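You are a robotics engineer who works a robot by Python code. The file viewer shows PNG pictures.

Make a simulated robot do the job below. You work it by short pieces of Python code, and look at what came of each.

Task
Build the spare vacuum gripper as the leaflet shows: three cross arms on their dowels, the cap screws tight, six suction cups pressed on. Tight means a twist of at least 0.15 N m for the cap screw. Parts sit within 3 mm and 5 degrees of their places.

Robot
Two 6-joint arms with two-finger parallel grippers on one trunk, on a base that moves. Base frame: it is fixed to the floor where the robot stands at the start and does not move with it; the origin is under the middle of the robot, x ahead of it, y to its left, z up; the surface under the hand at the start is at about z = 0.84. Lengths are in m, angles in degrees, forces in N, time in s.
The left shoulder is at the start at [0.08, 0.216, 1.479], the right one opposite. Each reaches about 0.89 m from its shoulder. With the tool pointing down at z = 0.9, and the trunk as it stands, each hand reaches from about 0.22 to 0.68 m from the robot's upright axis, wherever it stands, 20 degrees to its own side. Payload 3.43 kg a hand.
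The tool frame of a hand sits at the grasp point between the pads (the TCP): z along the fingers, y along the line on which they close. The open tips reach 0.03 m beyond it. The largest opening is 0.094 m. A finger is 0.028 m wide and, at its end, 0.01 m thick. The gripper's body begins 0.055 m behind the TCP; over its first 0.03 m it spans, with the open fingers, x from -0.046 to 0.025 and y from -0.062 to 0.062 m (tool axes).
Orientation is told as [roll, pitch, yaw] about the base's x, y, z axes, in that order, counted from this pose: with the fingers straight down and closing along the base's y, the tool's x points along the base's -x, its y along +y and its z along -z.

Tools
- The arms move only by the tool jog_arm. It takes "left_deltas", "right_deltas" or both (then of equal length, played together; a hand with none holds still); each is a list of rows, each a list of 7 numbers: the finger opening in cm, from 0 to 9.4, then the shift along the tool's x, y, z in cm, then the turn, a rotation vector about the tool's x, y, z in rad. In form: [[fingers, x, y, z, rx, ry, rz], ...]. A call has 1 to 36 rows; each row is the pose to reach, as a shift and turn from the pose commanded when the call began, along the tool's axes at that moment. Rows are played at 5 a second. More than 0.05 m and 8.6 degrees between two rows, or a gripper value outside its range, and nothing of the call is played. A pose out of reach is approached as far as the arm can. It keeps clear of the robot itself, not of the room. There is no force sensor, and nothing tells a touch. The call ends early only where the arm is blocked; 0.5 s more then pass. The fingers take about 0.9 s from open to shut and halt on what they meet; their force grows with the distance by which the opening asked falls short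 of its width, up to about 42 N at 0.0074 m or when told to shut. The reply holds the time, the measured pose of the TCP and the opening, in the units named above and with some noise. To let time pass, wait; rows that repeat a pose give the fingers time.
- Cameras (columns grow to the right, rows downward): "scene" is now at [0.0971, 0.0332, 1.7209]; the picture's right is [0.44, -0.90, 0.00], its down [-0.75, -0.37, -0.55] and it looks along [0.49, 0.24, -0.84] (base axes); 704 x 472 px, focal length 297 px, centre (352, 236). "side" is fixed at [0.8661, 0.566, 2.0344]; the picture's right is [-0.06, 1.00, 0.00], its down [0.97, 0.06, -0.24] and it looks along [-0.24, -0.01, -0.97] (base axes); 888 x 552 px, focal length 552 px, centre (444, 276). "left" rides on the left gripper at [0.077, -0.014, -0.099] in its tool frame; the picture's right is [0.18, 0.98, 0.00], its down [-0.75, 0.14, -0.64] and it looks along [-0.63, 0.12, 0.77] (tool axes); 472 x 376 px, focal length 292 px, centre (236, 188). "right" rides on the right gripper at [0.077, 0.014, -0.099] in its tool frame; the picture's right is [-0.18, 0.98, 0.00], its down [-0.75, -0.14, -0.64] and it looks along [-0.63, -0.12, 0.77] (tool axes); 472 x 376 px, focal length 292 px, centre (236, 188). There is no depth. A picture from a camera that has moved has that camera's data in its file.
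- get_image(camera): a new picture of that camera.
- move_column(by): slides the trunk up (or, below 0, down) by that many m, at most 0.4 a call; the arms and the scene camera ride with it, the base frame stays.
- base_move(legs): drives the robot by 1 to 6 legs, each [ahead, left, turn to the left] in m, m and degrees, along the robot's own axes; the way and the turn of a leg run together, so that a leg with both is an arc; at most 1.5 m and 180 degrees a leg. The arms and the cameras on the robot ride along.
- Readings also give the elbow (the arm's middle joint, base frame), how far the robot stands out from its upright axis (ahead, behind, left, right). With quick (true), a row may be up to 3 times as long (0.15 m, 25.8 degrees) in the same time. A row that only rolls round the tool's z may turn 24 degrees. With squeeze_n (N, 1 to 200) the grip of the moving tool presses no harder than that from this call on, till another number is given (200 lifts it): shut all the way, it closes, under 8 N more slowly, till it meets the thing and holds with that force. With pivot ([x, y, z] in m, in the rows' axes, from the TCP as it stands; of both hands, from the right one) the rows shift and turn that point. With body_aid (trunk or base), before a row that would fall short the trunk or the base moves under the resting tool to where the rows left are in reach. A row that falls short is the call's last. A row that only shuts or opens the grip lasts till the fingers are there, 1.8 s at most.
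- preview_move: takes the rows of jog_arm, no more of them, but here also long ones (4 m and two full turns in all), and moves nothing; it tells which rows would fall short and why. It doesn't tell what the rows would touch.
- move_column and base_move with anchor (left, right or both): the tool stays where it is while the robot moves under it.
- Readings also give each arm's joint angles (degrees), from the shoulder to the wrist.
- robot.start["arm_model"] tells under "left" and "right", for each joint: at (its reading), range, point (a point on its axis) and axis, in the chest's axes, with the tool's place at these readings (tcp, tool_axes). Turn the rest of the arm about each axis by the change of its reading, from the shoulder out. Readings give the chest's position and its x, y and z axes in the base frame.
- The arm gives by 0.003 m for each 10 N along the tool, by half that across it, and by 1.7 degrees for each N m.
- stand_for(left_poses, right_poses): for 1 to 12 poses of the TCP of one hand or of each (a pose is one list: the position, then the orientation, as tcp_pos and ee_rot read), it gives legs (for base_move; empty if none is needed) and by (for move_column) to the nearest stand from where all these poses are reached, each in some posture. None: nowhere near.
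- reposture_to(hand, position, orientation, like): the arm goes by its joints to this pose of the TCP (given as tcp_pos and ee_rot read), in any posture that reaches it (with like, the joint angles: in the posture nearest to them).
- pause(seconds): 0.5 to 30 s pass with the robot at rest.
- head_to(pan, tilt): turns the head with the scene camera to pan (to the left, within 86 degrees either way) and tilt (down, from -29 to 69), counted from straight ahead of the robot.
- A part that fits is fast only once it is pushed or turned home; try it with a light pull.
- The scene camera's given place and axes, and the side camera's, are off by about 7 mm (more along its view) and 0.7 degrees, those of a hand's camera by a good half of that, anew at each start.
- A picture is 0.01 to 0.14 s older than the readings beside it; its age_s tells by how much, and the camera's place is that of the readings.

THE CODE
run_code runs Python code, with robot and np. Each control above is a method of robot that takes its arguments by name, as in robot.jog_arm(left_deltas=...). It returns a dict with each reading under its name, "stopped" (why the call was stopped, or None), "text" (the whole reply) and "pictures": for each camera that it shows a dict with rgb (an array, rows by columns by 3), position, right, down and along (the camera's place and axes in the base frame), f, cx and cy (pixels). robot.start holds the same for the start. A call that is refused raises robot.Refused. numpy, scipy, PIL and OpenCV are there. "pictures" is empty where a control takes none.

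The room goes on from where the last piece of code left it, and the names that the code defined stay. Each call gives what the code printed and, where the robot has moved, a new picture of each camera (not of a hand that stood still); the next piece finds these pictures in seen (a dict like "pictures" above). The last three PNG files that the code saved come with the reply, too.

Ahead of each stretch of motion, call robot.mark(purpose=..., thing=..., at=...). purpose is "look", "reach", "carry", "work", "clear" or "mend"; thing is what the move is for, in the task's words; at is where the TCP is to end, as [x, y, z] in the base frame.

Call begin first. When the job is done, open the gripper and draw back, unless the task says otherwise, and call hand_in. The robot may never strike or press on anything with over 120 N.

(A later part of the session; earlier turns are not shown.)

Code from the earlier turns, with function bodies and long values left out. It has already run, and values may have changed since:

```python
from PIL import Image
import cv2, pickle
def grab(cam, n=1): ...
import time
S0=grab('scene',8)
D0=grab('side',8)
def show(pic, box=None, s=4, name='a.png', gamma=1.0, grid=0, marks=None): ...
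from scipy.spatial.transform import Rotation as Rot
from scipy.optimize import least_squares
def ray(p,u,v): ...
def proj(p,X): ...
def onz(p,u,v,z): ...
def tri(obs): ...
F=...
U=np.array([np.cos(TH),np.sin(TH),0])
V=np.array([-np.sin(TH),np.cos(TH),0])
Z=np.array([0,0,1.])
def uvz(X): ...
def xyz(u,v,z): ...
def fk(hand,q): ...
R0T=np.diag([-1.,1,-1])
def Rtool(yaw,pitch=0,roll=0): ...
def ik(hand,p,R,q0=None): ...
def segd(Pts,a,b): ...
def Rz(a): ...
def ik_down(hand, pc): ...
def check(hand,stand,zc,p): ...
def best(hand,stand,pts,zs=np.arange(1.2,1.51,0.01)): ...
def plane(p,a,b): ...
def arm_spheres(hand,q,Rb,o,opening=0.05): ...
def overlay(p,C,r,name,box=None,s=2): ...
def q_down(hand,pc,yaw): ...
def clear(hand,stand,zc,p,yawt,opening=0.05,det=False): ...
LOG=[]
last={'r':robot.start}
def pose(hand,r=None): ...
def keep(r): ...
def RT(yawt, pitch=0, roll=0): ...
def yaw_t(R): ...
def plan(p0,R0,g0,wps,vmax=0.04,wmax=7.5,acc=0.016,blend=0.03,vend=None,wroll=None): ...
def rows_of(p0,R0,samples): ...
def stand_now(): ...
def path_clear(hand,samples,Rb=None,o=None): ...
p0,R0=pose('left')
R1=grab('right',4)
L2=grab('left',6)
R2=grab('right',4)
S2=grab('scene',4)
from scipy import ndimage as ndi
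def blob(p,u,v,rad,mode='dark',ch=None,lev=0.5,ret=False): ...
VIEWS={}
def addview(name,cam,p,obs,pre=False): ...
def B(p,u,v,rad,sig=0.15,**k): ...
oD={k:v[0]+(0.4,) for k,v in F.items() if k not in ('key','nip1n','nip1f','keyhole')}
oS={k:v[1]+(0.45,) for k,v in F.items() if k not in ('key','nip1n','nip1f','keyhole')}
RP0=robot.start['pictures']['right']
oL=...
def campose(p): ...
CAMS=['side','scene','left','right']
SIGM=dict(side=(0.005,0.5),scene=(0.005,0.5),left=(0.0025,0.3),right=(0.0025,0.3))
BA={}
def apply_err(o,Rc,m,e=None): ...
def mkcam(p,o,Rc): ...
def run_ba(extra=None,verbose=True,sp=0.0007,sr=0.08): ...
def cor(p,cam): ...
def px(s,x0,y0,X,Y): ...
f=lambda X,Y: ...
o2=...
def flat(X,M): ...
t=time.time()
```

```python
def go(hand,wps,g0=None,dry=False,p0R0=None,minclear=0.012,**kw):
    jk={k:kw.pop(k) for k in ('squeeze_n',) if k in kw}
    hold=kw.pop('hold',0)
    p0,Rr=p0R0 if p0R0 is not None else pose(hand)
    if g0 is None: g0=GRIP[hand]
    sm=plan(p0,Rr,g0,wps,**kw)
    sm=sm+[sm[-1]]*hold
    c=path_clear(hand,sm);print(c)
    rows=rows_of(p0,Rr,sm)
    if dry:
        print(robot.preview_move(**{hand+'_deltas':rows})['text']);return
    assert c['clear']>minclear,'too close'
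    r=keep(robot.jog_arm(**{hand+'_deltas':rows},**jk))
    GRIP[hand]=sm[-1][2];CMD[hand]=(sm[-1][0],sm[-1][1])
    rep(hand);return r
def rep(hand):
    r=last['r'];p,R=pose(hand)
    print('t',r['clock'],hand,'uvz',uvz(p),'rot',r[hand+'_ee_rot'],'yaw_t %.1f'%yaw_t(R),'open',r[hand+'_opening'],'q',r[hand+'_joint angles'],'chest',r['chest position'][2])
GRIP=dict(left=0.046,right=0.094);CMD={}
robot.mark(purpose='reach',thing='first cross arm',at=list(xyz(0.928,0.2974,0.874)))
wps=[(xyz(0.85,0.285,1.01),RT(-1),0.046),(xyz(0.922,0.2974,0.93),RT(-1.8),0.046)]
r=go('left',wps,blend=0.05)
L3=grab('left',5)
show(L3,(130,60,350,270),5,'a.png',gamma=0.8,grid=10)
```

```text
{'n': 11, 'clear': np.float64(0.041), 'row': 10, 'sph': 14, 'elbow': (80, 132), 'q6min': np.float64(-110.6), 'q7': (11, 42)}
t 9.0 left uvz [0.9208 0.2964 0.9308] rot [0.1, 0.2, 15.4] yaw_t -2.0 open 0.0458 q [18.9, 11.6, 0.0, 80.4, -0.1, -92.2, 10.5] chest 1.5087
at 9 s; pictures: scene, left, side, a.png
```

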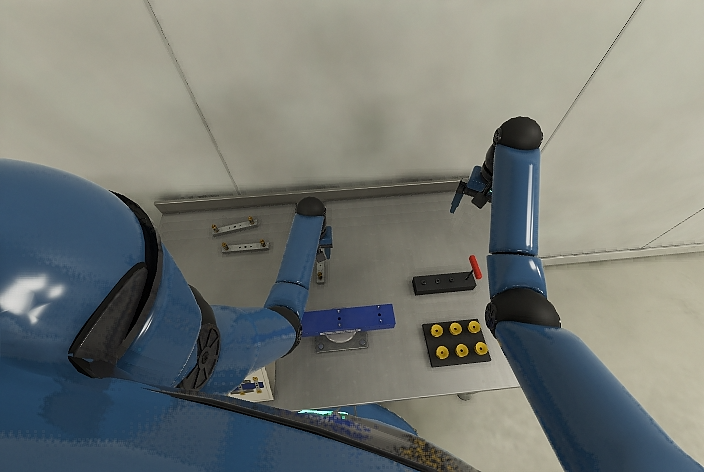

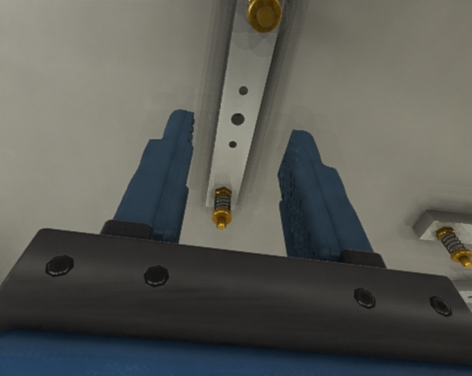

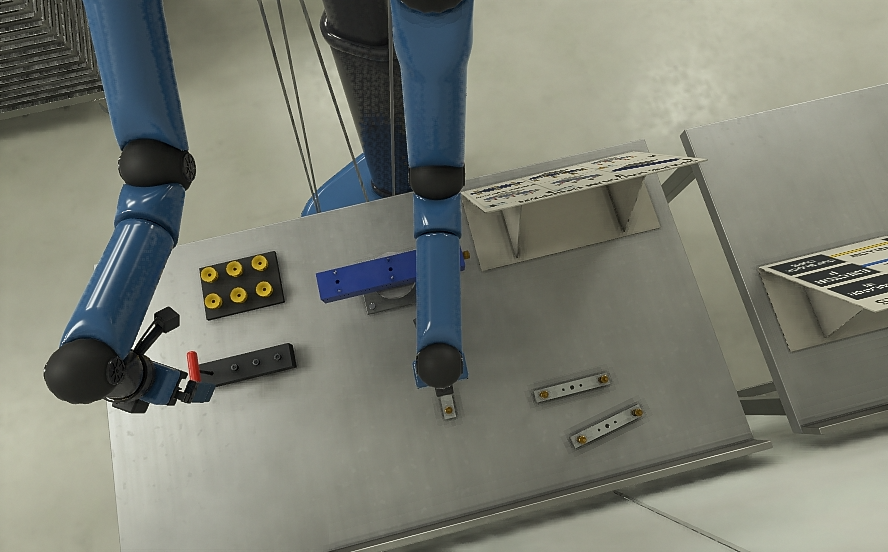

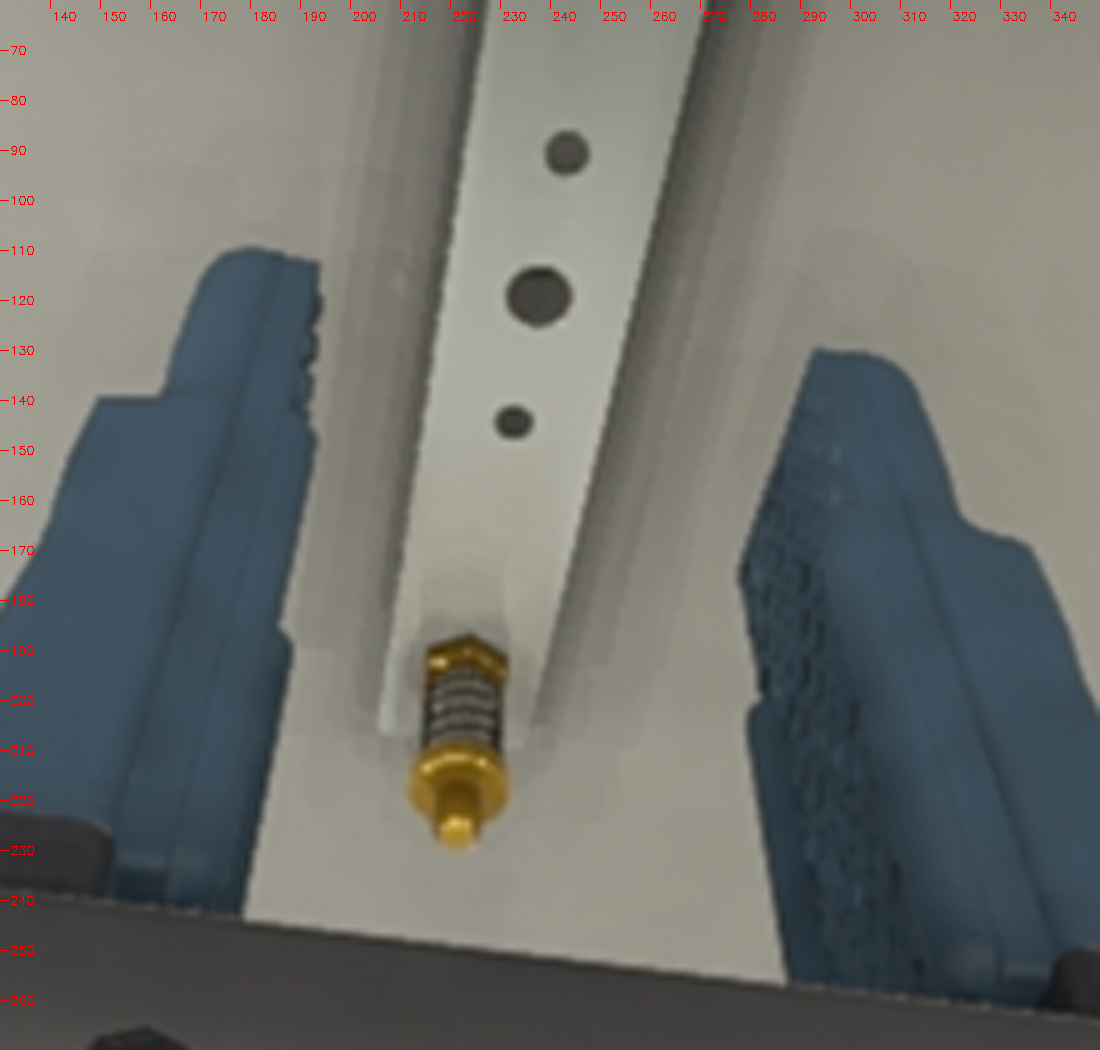

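```python
LP0=robot.start['pictures']['left']
def montage(items,name='a.png',s=10,gamma=0.6):
    ims=[]
    for it in items:
        show(it[0],it[1],s,'/tmp/t.png',gamma=gamma,grid=10,marks=it[2] if len(it)>2 else None);ims.append(np.array(Image.open('/tmp/t.png')))
    H=max(i.shape[0] for i in ims)
    Image.fromarray(np.concatenate([np.pad(i,((0,H-i.shape[0]),(0,6),(0,0))) for i in ims],1)).save(name)
montage([(LP0,(105,92,155,170)),(LP0,(312,128,365,200))],'a.png',s=12)
montage([(L3,(160,100,205,170)),(L3,(270,120,325,190))],'b.png',s=12)
montage([(L3,(205,180,240,235)),(L3,(405,200,472,280))],'c.png',s=12,gamma=0.8)
# nominal mount from all readings so far
for nm,p,r,h in [('L0',LP0,robot.start,'left'),('L2',L2,LOG[2],'left'),('L3',L3,LOG[3],'left'),('R0',RP0,robot.start,'right'),('R1',R1,LOG[1],'right'),('R2',R2,LOG[2],'right')]:
    t_,R_=pose(h,r);o,Rc=campose(p);print(nm,R_.T@(o-t_),(R_.T@Rc).T.ravel())
```

```text
L0 [ 0.0789 -0.0167 -0.0995] [ 0.1846  0.9828 -0.0007 -0.7544  0.1412 -0.6411 -0.63    0.1189  0.7675]
L2 [ 0.0768 -0.0147 -0.0994] [ 0.1843  0.9829  0.0003 -0.7536  0.1415 -0.6419 -0.631   0.118   0.7668]
L3 [ 0.0784 -0.0141 -0.099 ] [ 0.1843  0.9829  0.0003 -0.7526  0.1413 -0.6432 -0.6322  0.1183  0.7657]
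R0 [ 0.0764  0.0146 -0.0991] [-0.1864  0.9825  0.0001 -0.7546 -0.1431 -0.6404 -0.6292 -0.1194  0.7681]
R1 [ 0.0769  0.0146 -0.0991] [-0.1855  0.9826  0.0008 -0.7541 -0.1418 -0.6413 -0.63   -0.1196  0.7673]
R2 [ 0.0774  0.0153 -0.098 ] [-0.1819  0.9833 -0.     -0.7539 -0.1395 -0.642  -0.6313 -0.1168  0.7667]
at 9 s; pictures: b.png, t.png, c.png
```

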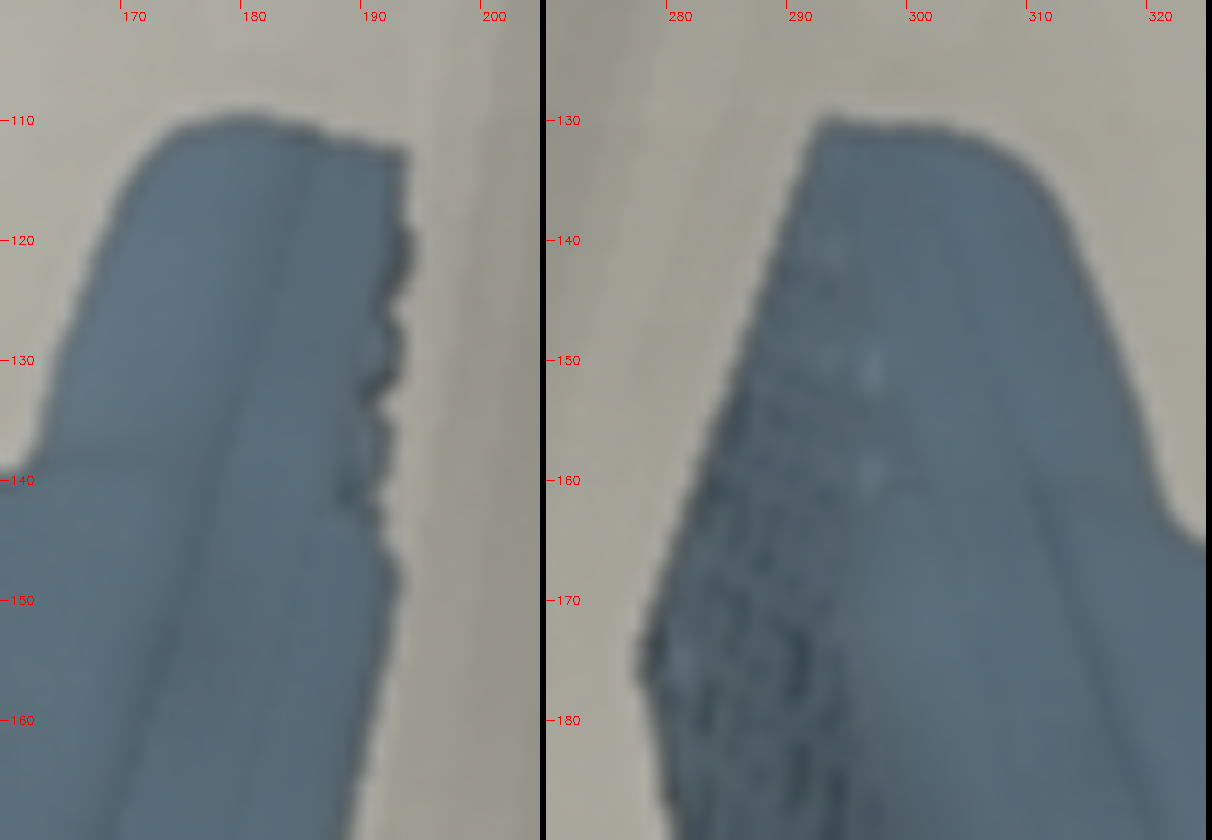

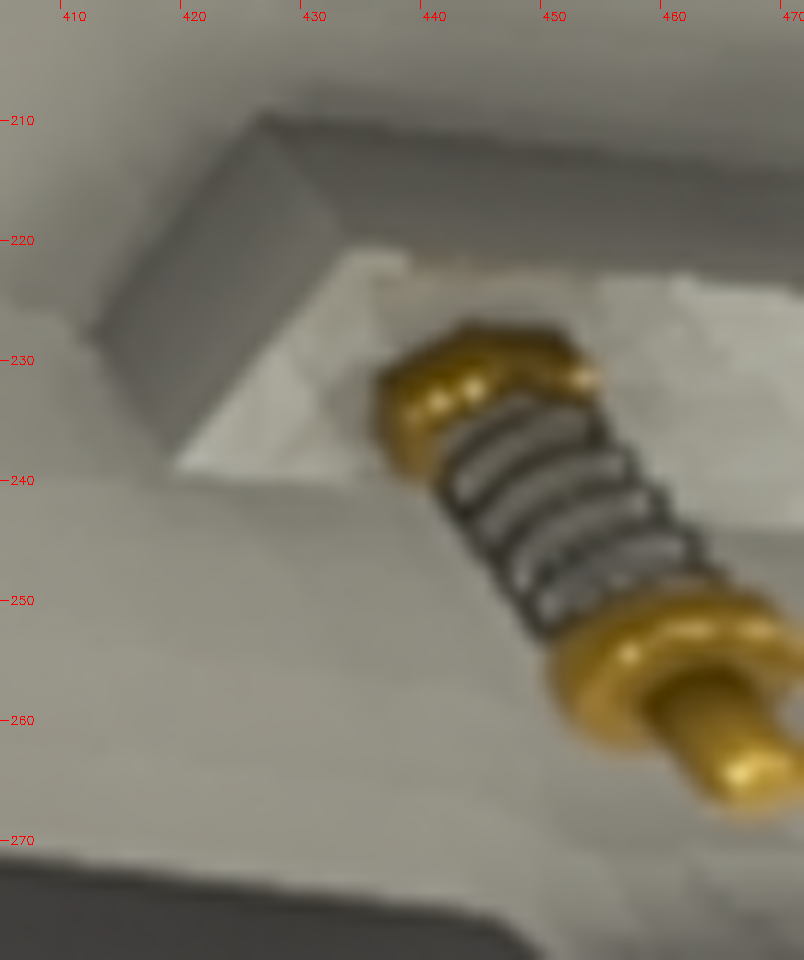

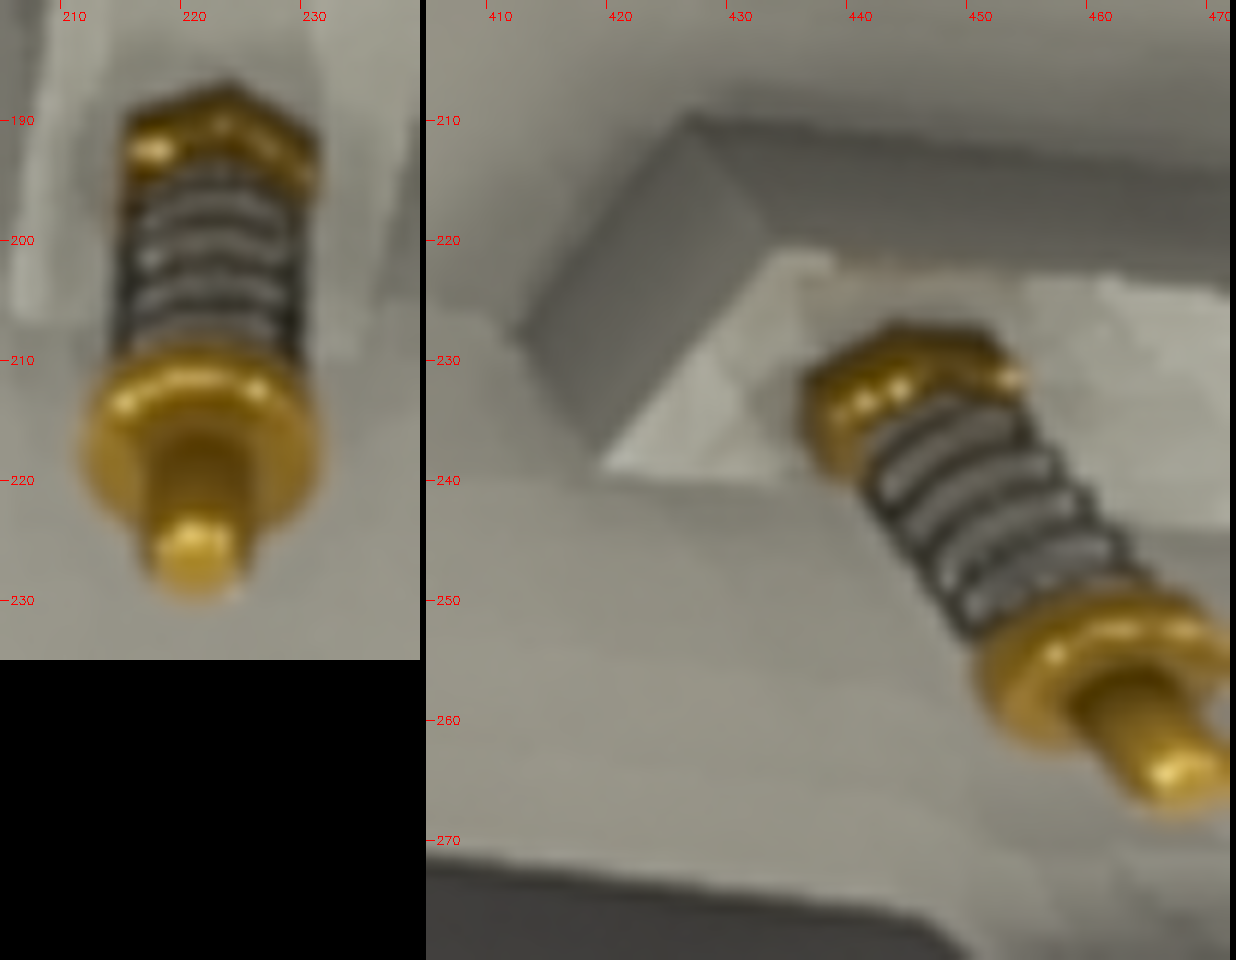

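```python
def crop(pic,box,s,gamma=0.7,grid=10,marks=None):
    a=np.clip(np.asarray(pic['rgb'],float),0,255)
    a=255*(a/255)**gamma
    H,W=a.shape[:2]
    x0,y0,x1,y1=[int(v) for v in box];x0=max(0,x0);y0=max(0,y0);x1=min(W,x1);y1=min(H,y1)
    c=cv2.resize(a[y0:y1,x0:x1].astype(np.float32),None,fx=s,fy=s,interpolation=cv2.INTER_CUBIC)
    c=np.ascontiguousarray(np.clip(c,0,255).astype(np.uint8))
    if grid:
        for x in range((x0//grid+1)*grid,x1,grid):
            X=int((x-x0)*s); cv2.line(c,(X,0),(X,8),(255,0,0),1); cv2.putText(c,str(x),(X+2,20),cv2.FONT_HERSHEY_SIMPLEX,0.4,(255,0,0),1)
        for y in range((y0//grid+1)*grid,y1,grid):
            Y=int((y-y0)*s); cv2.line(c,(0,Y),(8,Y),(255,0,0),1); cv2.putText(c,str(y),(10,Y+4),cv2.FONT_HERSHEY_SIMPLEX,0.4,(255,0,0),1)
    if marks is not None:
        for m in marks:
            m=np.asarray(m,float)
            if m.ndim==2:
                cv2.polylines(c,[np.round(((m-[x0,y0])*s-0.5)*16).astype(np.int32)],False,(0,255,0),1,cv2.LINE_AA,4)
            else:
                cv2.drawMarker(c,(int(round((m[0]-x0)*s-0.5)),int(round((m[1]-y0)*s-0.5))),(255,0,255),cv2.MARKER_CROSS,9,1)
    return c
def montage(items,name='a.png',s=10,gamma=0.7):
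    ims=[crop(it[0],it[1],s,gamma,10,it[2] if len(it)>2 else None) for it in items]
    H=max(i.shape[0] for i in ims)
    Image.fromarray(np.concatenate([np.pad(i,((0,H-i.shape[0]),(0,6),(0,0))) for i in ims],1)).save(name)
def nominal(hand):
    s=1 if hand=='left' else -1
    return np.array([0.0772,-0.0145*s,-0.099]),Rot.from_matrix(np.array([[0.1846*s,0.9828,0],[-0.7538,0.1416*s,-0.6417],[-0.6307,0.1185*s,0.7669]]).T).as_matrix()
def toolcam(hand,corr=True):
    o,Rc=nominal(hand)
    if corr: o,Rc=apply_err(o,Rc,BA['M'][hand])
    return mkcam(dict(f=291.7,cx=236.,cy=188.),o,Rc)
def tcp_from_cam(p,hand):
    o,Rc=campose(p);on,Rn=nominal(hand);R=Rc@Rn.T;return o-R@on,R
montage([(LP0,(105,92,155,170)),(LP0,(312,128,365,200))],'a.png',s=12,gamma=0.6)
def pair(hand,a,b,w,corr=False):
    c=toolcam(hand,corr);o,d1=ray(c,*a);_,d2=ray(c,*b)
    s=np.linalg.lstsq(np.c_[-d1,d2],np.array([0,w,0]),rcond=None)[0]
    return o+s[0]*d1,o+s[1]*d2
print(pair('left',(193.7,112.3),(292.7,129.4),0.0458))
o3=dict(a1n=B(L3,243.4,90.6,4.5),a1=B(L3,237.8,119.2,6.3),a1f=B(L3,232.8,144.4,3.6))
for k in o3: print(k,o3[k],blob(L3,*o3[k][:2],6 if k=='a1' else 4,ret=True)[1])
```

```text
(array([ 0.0174, -0.0224,  0.0219]), array([0.0174, 0.0234, 0.0219]))
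a1n (np.float64(243.41088021094927), np.float64(90.71302109492717), 0.15) [8.7054 9.1063]
a1 (np.float64(237.78149575583572), np.float64(119.2478857196355), 0.15) [12.0935 13.1869]
a1f (np.float64(232.80952734839477), np.float64(144.54302913198572), 0.15) [6.6075 7.6274]
at 9 s; pictures: a.png
```

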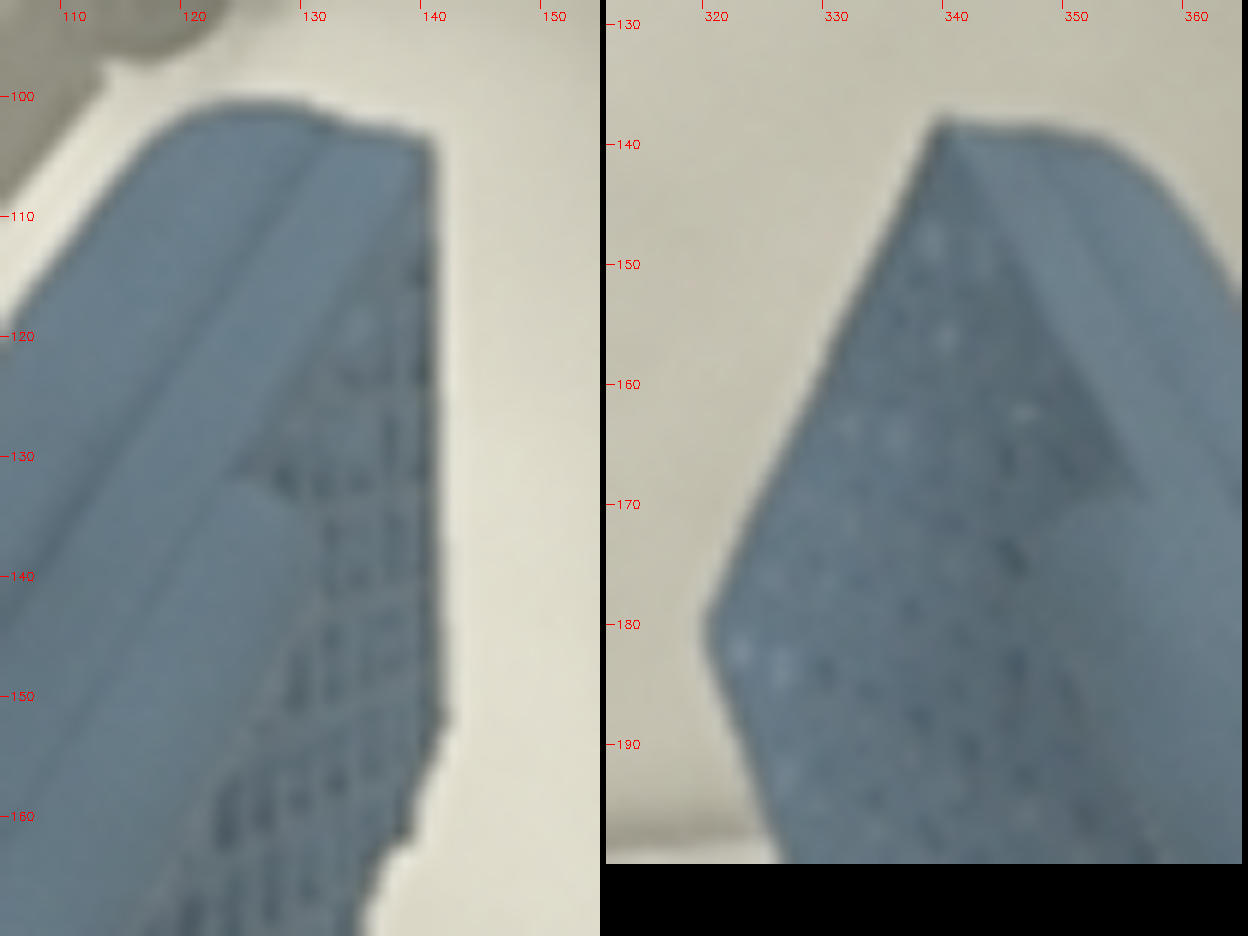

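```python
def fingerfit(hand,obs,corr=False):
    c=toolcam(hand,corr)
    def res(x):
        out=[]
        for w,a,b in obs:
            out+=list(proj(c,[x[0],x[1]-w/2-x[3],x[2]])-a)+list(proj(c,[x[0],x[1]+w/2+x[3],x[2]])-b)
        return np.array(out)
    s=least_squares(res,[0.014,0,0.03,0],x_scale=1e-3);return s.x,np.round(s.fun,2)
FO=dict(left=[(0.0458,(193.7,112.3),(292.7,129.4)),(0.0941,(141.3,103.4),(339.7,137.5))])
print(fingerfit('left',FO['left']))
print('far corners',fingerfit('left',[(0.0458,(193.4,148),(277.6,175)),(0.0941,(142.4,152),(320.1,181))]))
addview('L3','left',L3,o3)
def flat(X,M):
    out=[]
    for grp in (['h1','h2','h3','beam_fr','beam_fl','beam_nl','beam_nr'],['a1','a2','a3','a1n','a1f','a2n','a2f','a3n','a3f'],['c_n1','c_n2','c_n3','c_f1','c_f2','c_f3'],['s1','s2','s3'],['d1n','d1f','d2n','d2f','d3n','d3f'],['tray_nr','tray_nl','tray_fr','tray_fl']):
        z=np.array([X[k][2] for k in grp if k in X]);out+=list((z-z.mean())/0.0002)
    for a,b,d in [('h1','h2',0.11),('h2','h3',0.11),('a1n','a1f',0.038),('a2n','a2f',0.038),('a3n','a3f',0.038),('c_n1','c_n3',0.11),('c_f1','c_f3',0.11),('s1','s3',0.09)]:
        if a in X and b in X: out.append((np.linalg.norm(X[a]-X[b])-d)/0.00015)
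    return np.array(out)
run_ba(flat)
for k in ('h1','h2','h3','a1','a1n','a1f','a2','a3'): print(k,uvz(BA['X'][k]))
print(fingerfit('left',FO['left'],True))
print(uvz(tcp_from_cam(L3,'left')[0]))
```

```text
(array([0.0142, 0.0014, 0.0284, 0.0012]), array([ 0.17,  0.08,  0.19,  0.05, -0.16, -0.1 , -0.2 , -0.02]))
far corners (array([-0.009 ,  0.0014,  0.025 , -0.0001]), array([-1.9 ,  9.48,  0.18, -4.25,  0.73, -1.96,  1.04, -3.57]))
side mm [ 1.2 -0.7 -0.4] +- [3.5 4.2 2.4] deg [ 0.35 -0.09 -0.73] +- [0.22 0.17 0.15]
scene mm [-3.3 -4.1 12.3] +- [3.  3.3 2.4] deg [ 0.29 -0.34  0.28] +- [0.19 0.17 0.17]
left mm [-1.2 -1.4 -0.1] +- [2.  2.1 2. ] deg [ 0.18 -0.06 -0.06] +- [0.28 0.17 0.15]
right mm [-0.   0.3 -2.3] +- [2.1 2.1 2.3] deg [-0.06  0.17  0.1 ] +- [0.26 0.25 0.23]
pre [-0.8  0.2  0.1  0.  -0.1 -0.4]
D0 rms 0.24 worst d1f [-0.26 -0.5 ] E [-0.  0.  0.] [0. 0. 0.]
S0 rms 0.25 worst tray_fl [-0.47  0.19] E [ 0. -0. -0.] [-0.01 -0.   -0.01]
R0 rms 0.12 worst s2 [0.06 0.2 ] E [-0.1  0.   0.1] [ 0.01 -0.01  0.  ]
L2 rms 0.09 worst beam_fl [-0.15  0.02] E [-0.4 -0.1  0.1] [-0.01  0.01  0.  ]
S2 rms 0.23 worst s3 [0.26 0.48] E [ 0.1  0.1 -0.1] [ 0.02 -0.    0.01]
L3 rms 0.04 worst a1f [ 0.01 -0.05] E [ 0.4 -0.  -0.1] [-0.   -0.01 -0.  ]
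h1 [0.6922 0.1344 0.9462]
h2 [0.6915 0.2444 0.9462]
h3 [0.6909 0.3544 0.9462]
a1 [0.9264 0.2975 0.8561]
a1n [0.9074 0.298  0.8561]
a1f [0.9454 0.297  0.8562]
a2 [1.0046 0.5578 0.8561]
a3 [1.0961 0.606  0.8561]
(array([ 0.0154, -0.0002,  0.0294,  0.0012]), array([ 0.16,  0.03,  0.16,  0.1 , -0.12, -0.2 , -0.2 ,  0.08]))
[0.9197 0.2968 0.9309]
at 9 s; pictures: none, as the robot has not moved
```

```python
def fingers_res(M):
    out=[]
    for hand,obs in FO.items():
        o,Rc=apply_err(*nominal(hand),M[hand]);c=mkcam(dict(f=291.7,cx=236.,cy=188.),o,Rc)
        (w1,a1,b1),(w2,a2,b2)=obs[0],obs[-1]
        def pr(a,b):
            _,d1=ray(c,*a);_,d2=ray(c,*b);p=d1/d1[2];q=d2/d2[2];return p,q
        p1,q1=pr(a1,b1);p2,q2=pr(a2,b2)
        dz=(w2-w1)/((q2[1]-p2[1])-(q1[1]-p1[1]))
        m=o+dz*(p1+q1+p2+q2)/4
        out+=[(m[0]-0.014)/0.001,m[1]/0.00015,(m[2]-0.030)/0.001,dz*(q2[0]-p2[0])/0.0003]
    return np.array(out)
def extra(X,M): return np.r_[flat(X,M),fingers_res(M)]
run_ba(extra)
print(fingerfit('left',FO['left'],True))
c=BA['cam']['L3'];zt=BA['X']['a1'][2];print('top',zt)
def vert(c,P,u,v):
    o,d=ray(c,u,v);s=((P[:2]-o[:2])@d[:2])/(d[:2]@d[:2]);X=o+s*d;return X[2],np.linalg.norm(X[:2]-P[:2])
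Pc=onz(c,433.8,220.7,zt);print('corner',uvz(Pc),vert(c,Pc,426.8,209.4))
Pc=onz(c,419.0,239.2,zt);print('corner',uvz(Pc),vert(c,Pc,412.2,227.9))
X=BA['X'];d=X['a1f']-X['a1n'];d/=np.linalg.norm(d)
for uv in [(205.6,206.6),(235,210),(226.8,62),(271,62),(216,135),(254.4,135)]:
    Q=onz(c,*uv,zt)-X['a1'];print(uv,Q@d,Q@np.cross(Z,d))
print('far stud tip',[vert(c,X['a1']+d*l,221.3,226.3) for l in (0.064,0.065,0.066)],'collar',vert(c,X['a1']+d*0.065,221.7,218.3))
print('near stud',blob(L3,264,14,16,'bright',ch=(1,0,-1),ret=True))
montage([(L3,(235,0,295,50))],'a.png',s=14)
print('a1',uvz(X['a1']),np.degrees(np.arctan2(d@V,d@U)),'tcp',uvz(tcp_from_cam(L3,'left')[0]+BA['E']['L3'][:3]))
```

```text
side mm [ 1.4 -0.3 -0.2] +- [3.3 4.1 1.9] deg [ 0.31 -0.07 -0.69] +- [0.21 0.17 0.13]
scene mm [-3.7 -4.2 13.3] +- [2.8 3.1 1.8] deg [ 0.31 -0.33  0.31] +- [0.18 0.16 0.16]
left mm [-1.1 -0.9  1.1] +- [0.5 1.1 0.9] deg [ 0.15 -0.09 -0.02] +- [0.27 0.16 0.11]
right mm [ 0.3  0.4 -1.9] +- [1.9 2.  2.1] deg [-0.07  0.16  0.13] +- [0.25 0.24 0.22]
pre [-0.6  0.3  0.1  0.  -0.1 -0.4]
D0 rms 0.23 worst d1f [-0.26 -0.51] E [-0.  0.  0.] [0. 0. 0.]
S0 rms 0.25 worst tray_fl [-0.46  0.2 ] E [ 0. -0. -0.] [-0.01 -0.   -0.01]
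R0 rms 0.12 worst s2 [0.06 0.2 ] E [-0.1  0.   0.1] [ 0.01 -0.01  0.  ]
L2 rms 0.09 worst beam_fl [-0.15  0.01] E [-0.5 -0.1  0.1] [-0.01  0.02  0.01]
S2 rms 0.23 worst tray_nr [0.08 0.53] E [ 0.1  0.1 -0.1] [ 0.02 -0.01  0.01]
L3 rms 0.04 worst a1f [ 0.01 -0.05] E [ 0.4 -0.1 -0.1] [-0.01 -0.01 -0.  ]
(array([0.0142, 0.    , 0.03  , 0.0012]), array([ 0.14,  0.07,  0.16,  0.05, -0.13, -0.12, -0.18,  0.  ]))
top 0.8555813085183539
corner [0.9954 0.4766 0.8556] (np.float64(0.8422947318195159), np.float64(0.0007347907912370064))
corner [1.0195 0.4772 0.8556] (np.float64(0.8419891063560716), np.float64(0.00018613456470553593))
(205.6, 206.6) 0.08053207722133113 -0.011968067086329678
(235, 210) 0.08014108253456846 0.012236249372803546
(226.8, 62) -0.033637196758293963 -0.012422200540907065
(271, 62) -0.03801308257722296 0.012251146659734998
(216, 135) 0.013806585479579334 -0.012297690111003248
(254.4, 135) 0.00932214124149415 0.013007506532966362
far stud tip [(np.float64(0.8903960455698205), np.float64(0.00011682269443228162)), (np.float64(0.8894769223361685), np.float64(8.915870181272491e-06)), (np.float64(0.8885577991025166), np.float64(9.899095406965309e-05))] collar (np.float64(0.8817422974881657), np.float64(1.8839482971820093e-05))
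near stud (array([264.0215,   8.3566]), array([35.497 , 49.6077]))
a1 [0.9276 0.2976 0.8556] -1.490568861895963 tcp [0.9201 0.2966 0.9308]
at 9 s; pictures: a.png
```

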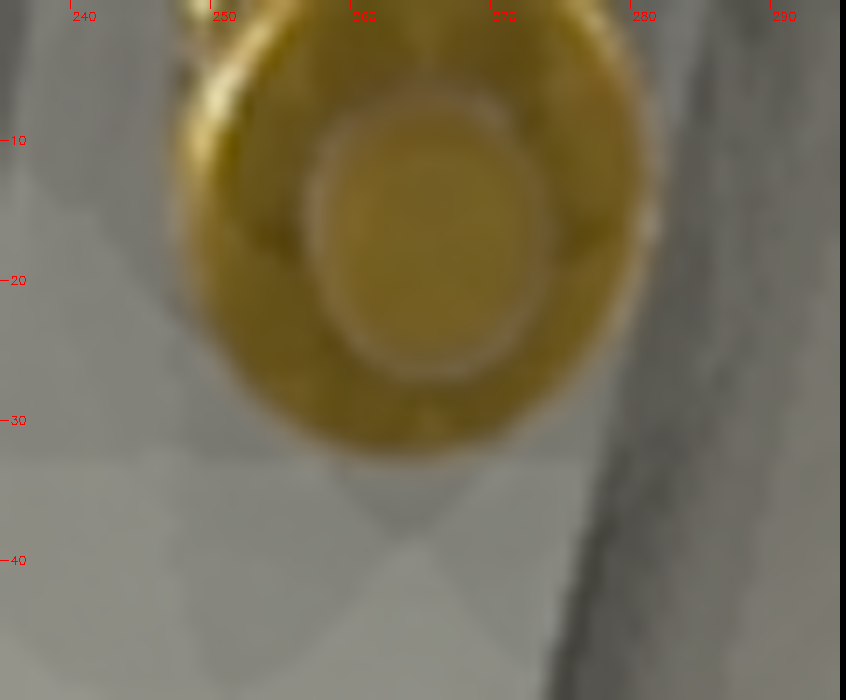

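```python
def ba_pose(name):
    v=VIEWS[name];e=BA['E'][name];o,Rc=campose(v['p']);on,Rn=nominal(v['cam'])
    R=Rot.from_rotvec(e[3:]).as_matrix()@Rc@Rn.T
    return o+e[:3]-R@on,R
def grip_move(hand,wps,gend,p0R0=None,squeeze_n=None,**kw):
    p0,Rr=p0R0 if p0R0 is not None else pose(hand)
    sm=plan(p0,Rr,GRIP[hand],wps,**kw)
    c=path_clear(hand,sm);print(c);assert c['clear']>0.008
    sm=sm+[sm[-1],(sm[-1][0],sm[-1][1],gend)]
    jk={} if squeeze_n is None else dict(squeeze_n=squeeze_n)
    r=keep(robot.jog_arm(**{hand+'_deltas':rows_of(p0,Rr,sm)},**jk))
    GRIP[hand]=gend;CMD[hand]=sm[-1][:2];rep(hand);return r
tgt=BA['X']['a1'].copy();tgt[2]=0.875
robot.mark(purpose='reach',thing='first cross arm',at=list(tgt))
r=grip_move('left',[(tgt+[0,0,0.025],RT(-1.5),0.046),(tgt,RT(-1.5),0.046)],0.0,p0R0=ba_pose('L3'),vmax=0.02,acc=0.01,blend=0.01)
L4=grab('left',5)
show(L4,(130,30,350,270),5,'a.png',gamma=0.8,grid=10)
```

```text
{'n': 5, 'clear': np.float64(0.041), 'row': 3, 'sph': 14, 'elbow': (66, 79), 'q6min': np.float64(-90.8), 'q7': (11, 11)}
t 11.6 left uvz [0.929  0.2978 0.8749] rot [0.2, -0.3, 15.9] yaw_t -1.5 open 0.0231 q [19.2, 14.5, 0.0, 66.3, -0.2, -80.5, 10.7] chest 1.5087
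at 12 s; pictures: scene, left, side, a.png
```

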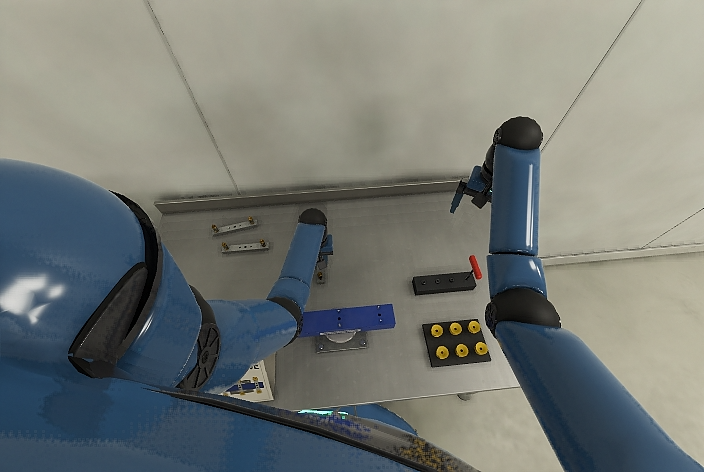

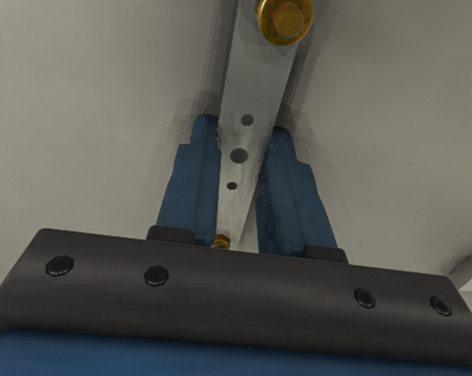

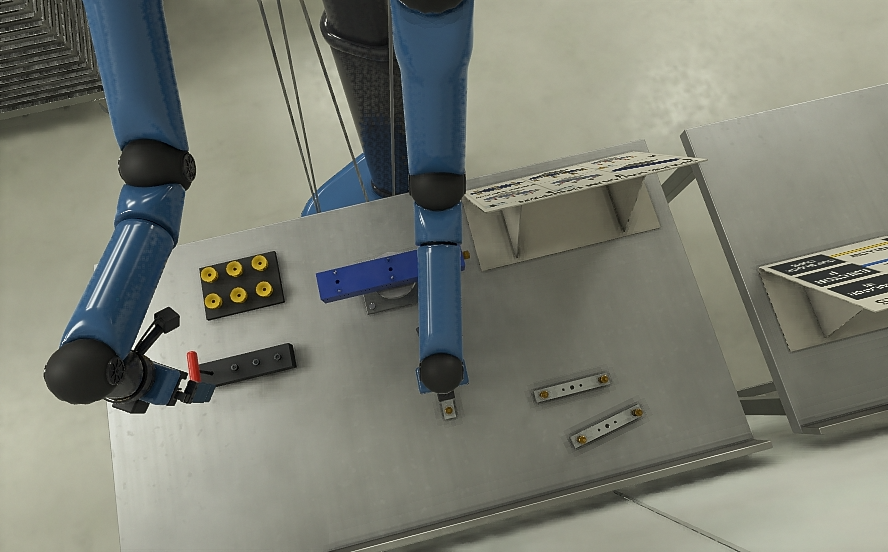

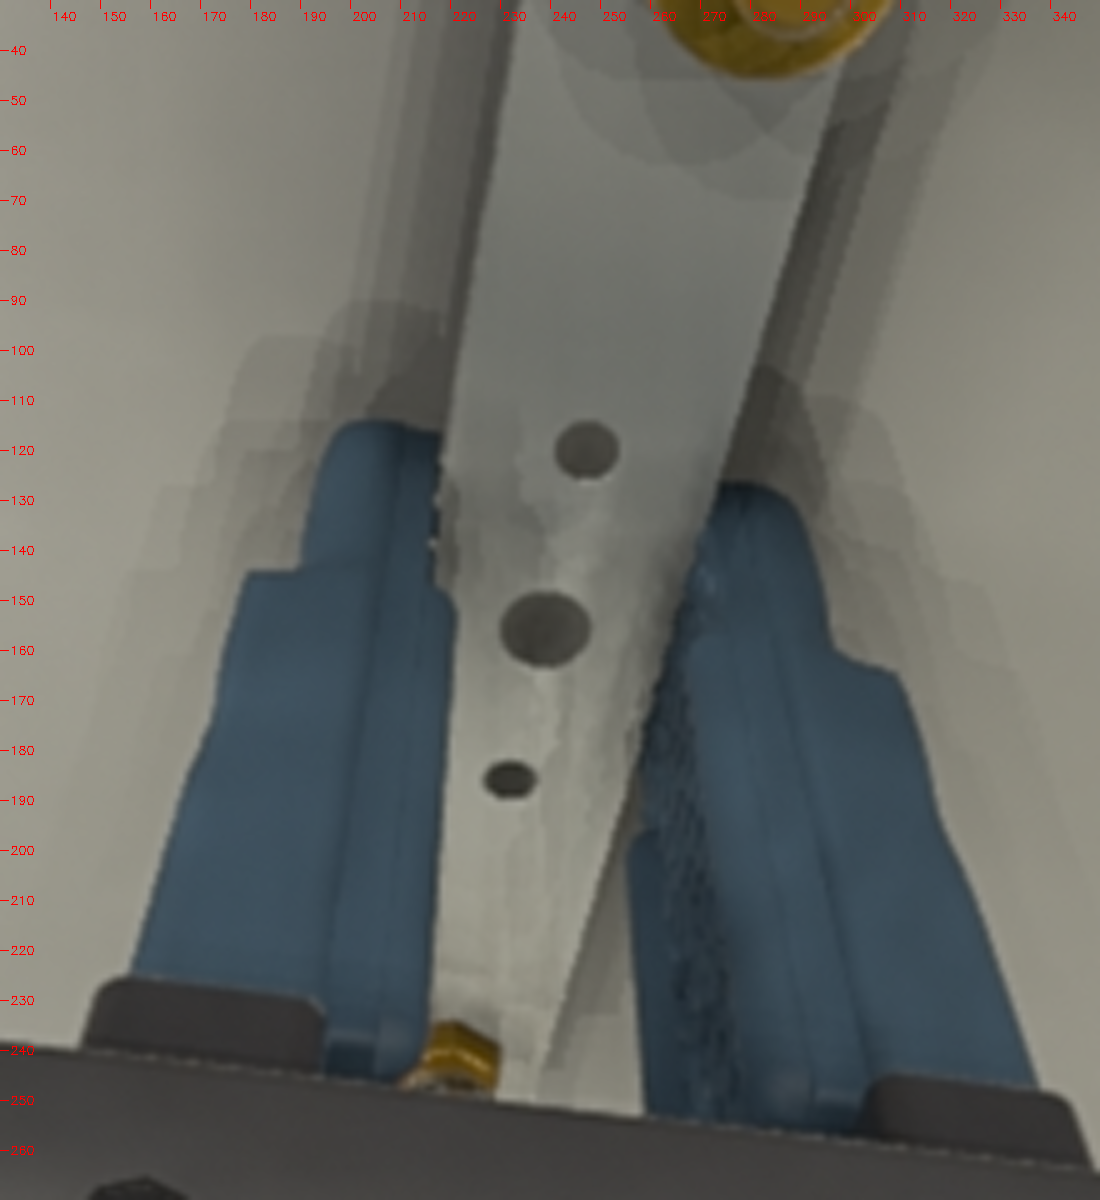

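```python
def edge_pts(p,a,b,n=12,half=4,ch=None):
    g=np.asarray(p['rgb'],float);g=g.mean(2) if ch is None else g@np.array(ch,float)
    a=np.array(a,float);b=np.array(b,float);d=(b-a)/np.linalg.norm(b-a);nn=np.array([-d[1],d[0]]);out=[]
    s=np.arange(-half,half+0.01,0.1)
    for t in np.linspace(0,1,n):
        c=a+(b-a)*t;pr=0
        for k in (-1,0,1):
            Q=c+d*k+s[:,None]*nn
            pr=pr+ndi.map_coordinates(g,[Q[:,1]-0.5,Q[:,0]-0.5],order=3,mode='nearest')
        gr=np.abs(np.gradient(pr));i=gr.argmax();w=np.clip(gr-0.5*gr[i],0,None)*(np.abs(s-s[i])<1.5)
        out.append(c+nn*(w@s)/w.sum())
    return np.array(out)
def inhand(p,guess=((247.5,120),(239,155.8),(232,186))):
    c=toolcam('left')
    uv=np.array([blob(p,*g,r) for g,r in zip(guess,(6,8.3,4.6))])
    M=np.array([[0.019,0,0],[0,0,0],[-0.019,0,0]])
    def res(x):
        R=Rot.from_rotvec(x[3:]).as_matrix()
        return np.r_[(proj(c,M@R.T+x[:3])-uv).ravel()/0.08,x[3]/0.01,x[4]/np.radians(0.3)]
    s=least_squares(res,[0,0,0.02,0,0,0],x_scale=1e-3)
    print('holes',np.round(uv,2).tolist(),'in-hand mm',np.round(s.x[:3]*1e3,2),'deg',np.round(np.degrees(s.x[3:]),2),'res',np.round(s.fun[:6]*0.08,2))
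    return s.x[:3],Rot.from_rotvec(s.x[3:]).as_matrix(),uv
ih=inhand(L4)
X=BA['X'];BY=np.degrees(np.arctan2((X['h3']-X['h1'])@V,(X['h3']-X['h1'])@U))-90;print('beam yaw',BY)
h=X['h2'];robot.mark(purpose='carry',thing='first cross arm',at=[h[0],h[1],0.979])
wps=[(xyz(0.928,0.2976,0.93),RT(-1.5),0),(xyz(0.88,0.28,1.01),RT(-1),0),(xyz(0.76,0.25,1.012),RT(BY),0),(np.array([h[0],h[1],0.9985]),RT(BY),0)]
r=go('left',wps,blend=0.04,hold=1)
L5=grab('left',6)
ih=inhand(L5)
show(L5,None,3,'a.png',gamma=0.8,grid=20)
```

```text
holes [[247.38, 120.08], [238.98, 155.89], [232.06, 186.01]] in-hand mm [ 1.04 -0.09 19.55] deg [-0.    0.03  0.06] res [-0.03  0.    0.06 -0.01 -0.03  0.01]
beam yaw 0.30184260845960864
{'n': 13, 'clear': np.float64(0.041), 'row': 0, 'sph': 14, 'elbow': (69, 124), 'q6min': np.float64(-109.5), 'q7': (11, 38)}
t 14.4 left uvz [0.6949 0.2459 1.0029] rot [-0.1, 0.2, 18.0] yaw_t 0.6 open 0.0231 q [-4.9, -17.6, 0.0, 124.3, 0.2, -106.9, 37.0] chest 1.5087
holes [[247.37, 120.01], [239.0, 155.81], [232.02, 186.05]] in-hand mm [ 1.1  -0.11 19.49] deg [ 0.   -0.04  0.08] res [-0.01 -0.01  0.02  0.03 -0.01 -0.02]
at 14 s; pictures: scene, left, side, a.png
```

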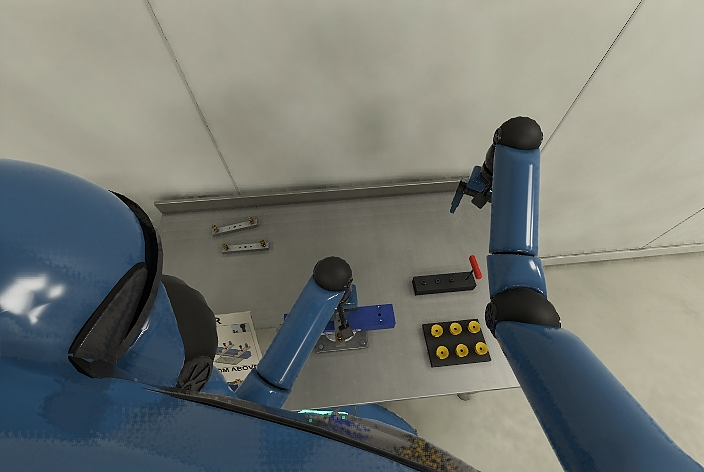

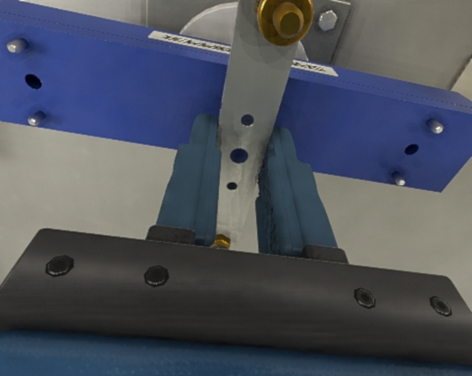

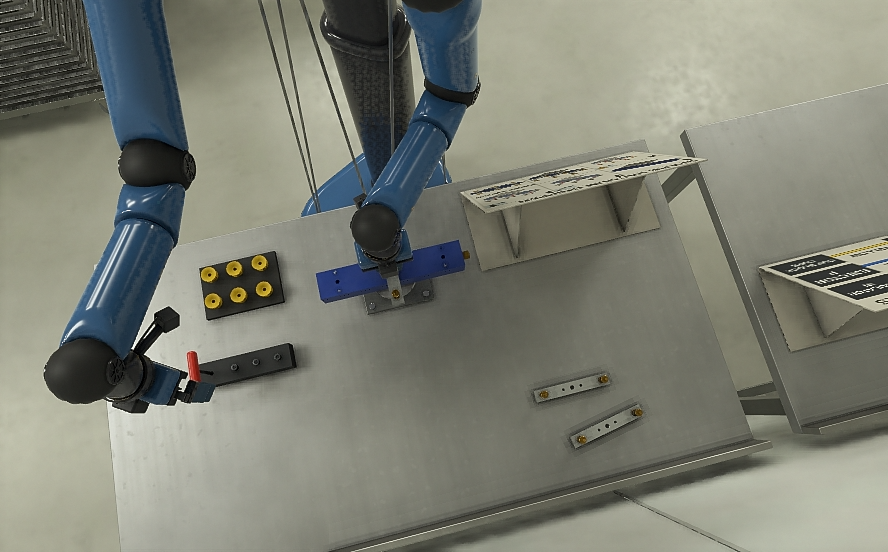

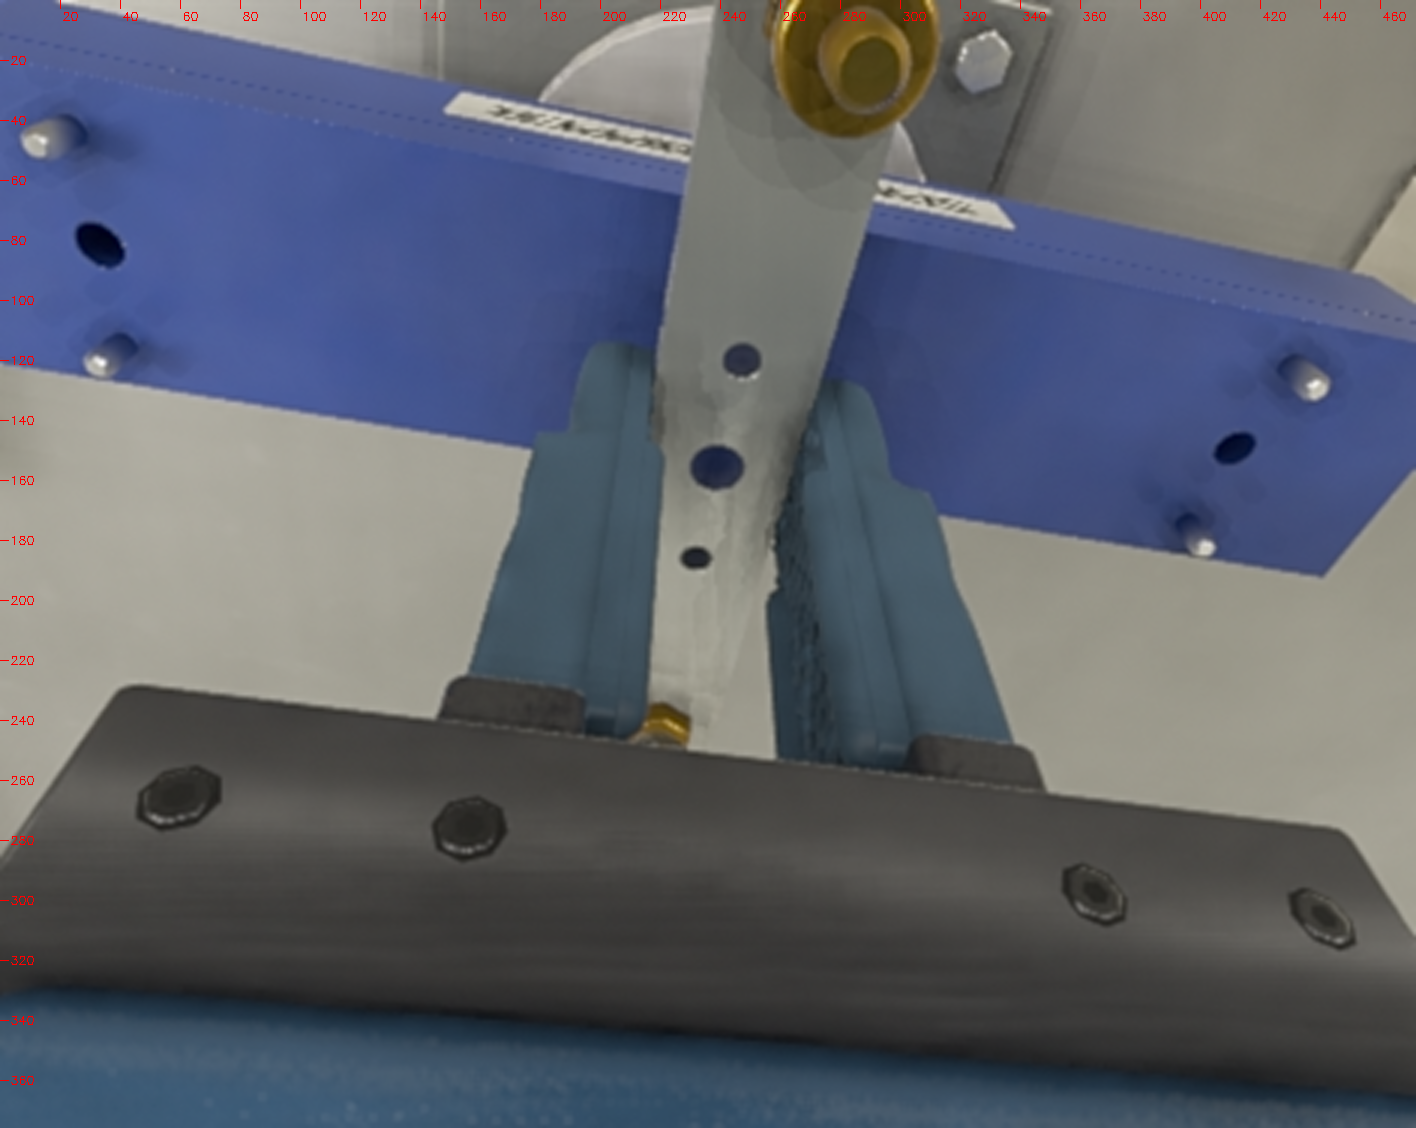

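```python
BLUE=(-1,-1,2)
def line_res(c,A,Bp,pts):
    a,b=proj(c,A),proj(c,Bp);d=(b-a)/np.linalg.norm(b-a);return (pts-a)@np.array([-d[1],d[0]])
def beam_frame():
    X=BA['X'];y=X['h3']-X['h1'];y[2]=0;y/=np.linalg.norm(y)
    return (X['h1']+X['h2']+X['h3'])/3,np.array([np.cross(y,Z),y,Z]).T
BM={'h1':(0,-0.11,0),'h2':(0,0,0),'h3':(0,0.11,0)}
def beam_in_tool(p,hand,pts,lines,sig_t=0.15):
    """pts: list of (model xyz, uv, sig); lines: list of (A,B,pts,sig). Returns beam origin/axes in tool frame"""
    c=toolcam(hand);t,R=tcp_from_cam(p,hand);ob,Rb=beam_frame()
    o0=R.T@(ob-t);R_0=R.T@Rb
    def un(x): return o0+x[:3],R_0@Rot.from_rotvec(x[3:]).as_matrix()
    def res(x,raw=False):
        o,Rr=un(x);out=[]
        for m,uv,s in pts: out.append((proj(c,o+Rr@np.array(m))-uv)/(1 if raw else s))
        for A,Bq,q,s in lines: out.append(line_res(c,o+Rr@np.array(A),o+Rr@np.array(Bq),q)/(1 if raw else s*np.sqrt(len(q)/2)))
        if raw: return out
        out.append(x[3:5]/np.radians(sig_t));out.append(x[:3]/0.003);out.append([x[5]/0.01])
        return np.concatenate(out)
    s=least_squares(res,np.zeros(6),x_scale=1e-3)
    print('shift vs readings mm',np.round(s.x[:3]*1e3,2),'deg',np.round(np.degrees(s.x[3:]),2))
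    print('  res',[np.round(r if len(r)==2 else [r[0],r.mean(),r[-1]],2).tolist() for r in res(s.x,True)])
    return un(s.x)
pts=[(BM['h1'],blob(L5,33.3,81.5,7.3),0.1),(BM['h3'],blob(L5,411.5,149.2,5.8),0.1)]
far1=edge_pts(L5,(8,122.7),(170,148.5),ch=BLUE);far2=edge_pts(L5,(322,173),(434,191),ch=BLUE);endl=edge_pts(L5,(445,188),(468,161),ch=BLUE,n=6)
lines=[((0.028,-0.15,0),(0.028,0.15,0),far1,0.2),((0.028,-0.15,0),(0.028,0.15,0),far2,0.2),((0.028,0.15,0),(-0.028,0.15,0),endl,0.3)]
ob,Rbt=beam_in_tool(L5,'left',pts,lines)
print('beam in tool',ob*1e3, 'part',ih[0]*1e3)
print('rel rot',np.degrees(Rot.from_matrix(Rbt@R0T@ih[1].T).as_rotvec()))
c=toolcam('left')
mk=[proj(c,ob+Rbt@np.array([x,y,z])) for x in (-0.019,0.019) for y in (-0.11,0.11) for z in (0,0.009)]
montage([(L5,(0,30,60,135),mk),(L5,(380,110,460,200),mk)],'a.png',s=9)
```

```text
shift vs readings mm [-0.54  0.04 -1.05] deg [-0.1   0.07 -0.1 ]
  res [[0.01, -0.02], [-0.02, -0.05], [0.04, -0.04, -0.08], [-0.06, -0.06, -0.09], [-0.13, -0.13, -0.11]]
beam in tool [ 2.036  -0.9845 56.8219] part [ 1.1045 -0.1067 19.4854]
rel rot [ 0.0009 -0.2021  0.2925]
at 14 s; pictures: a.png
```

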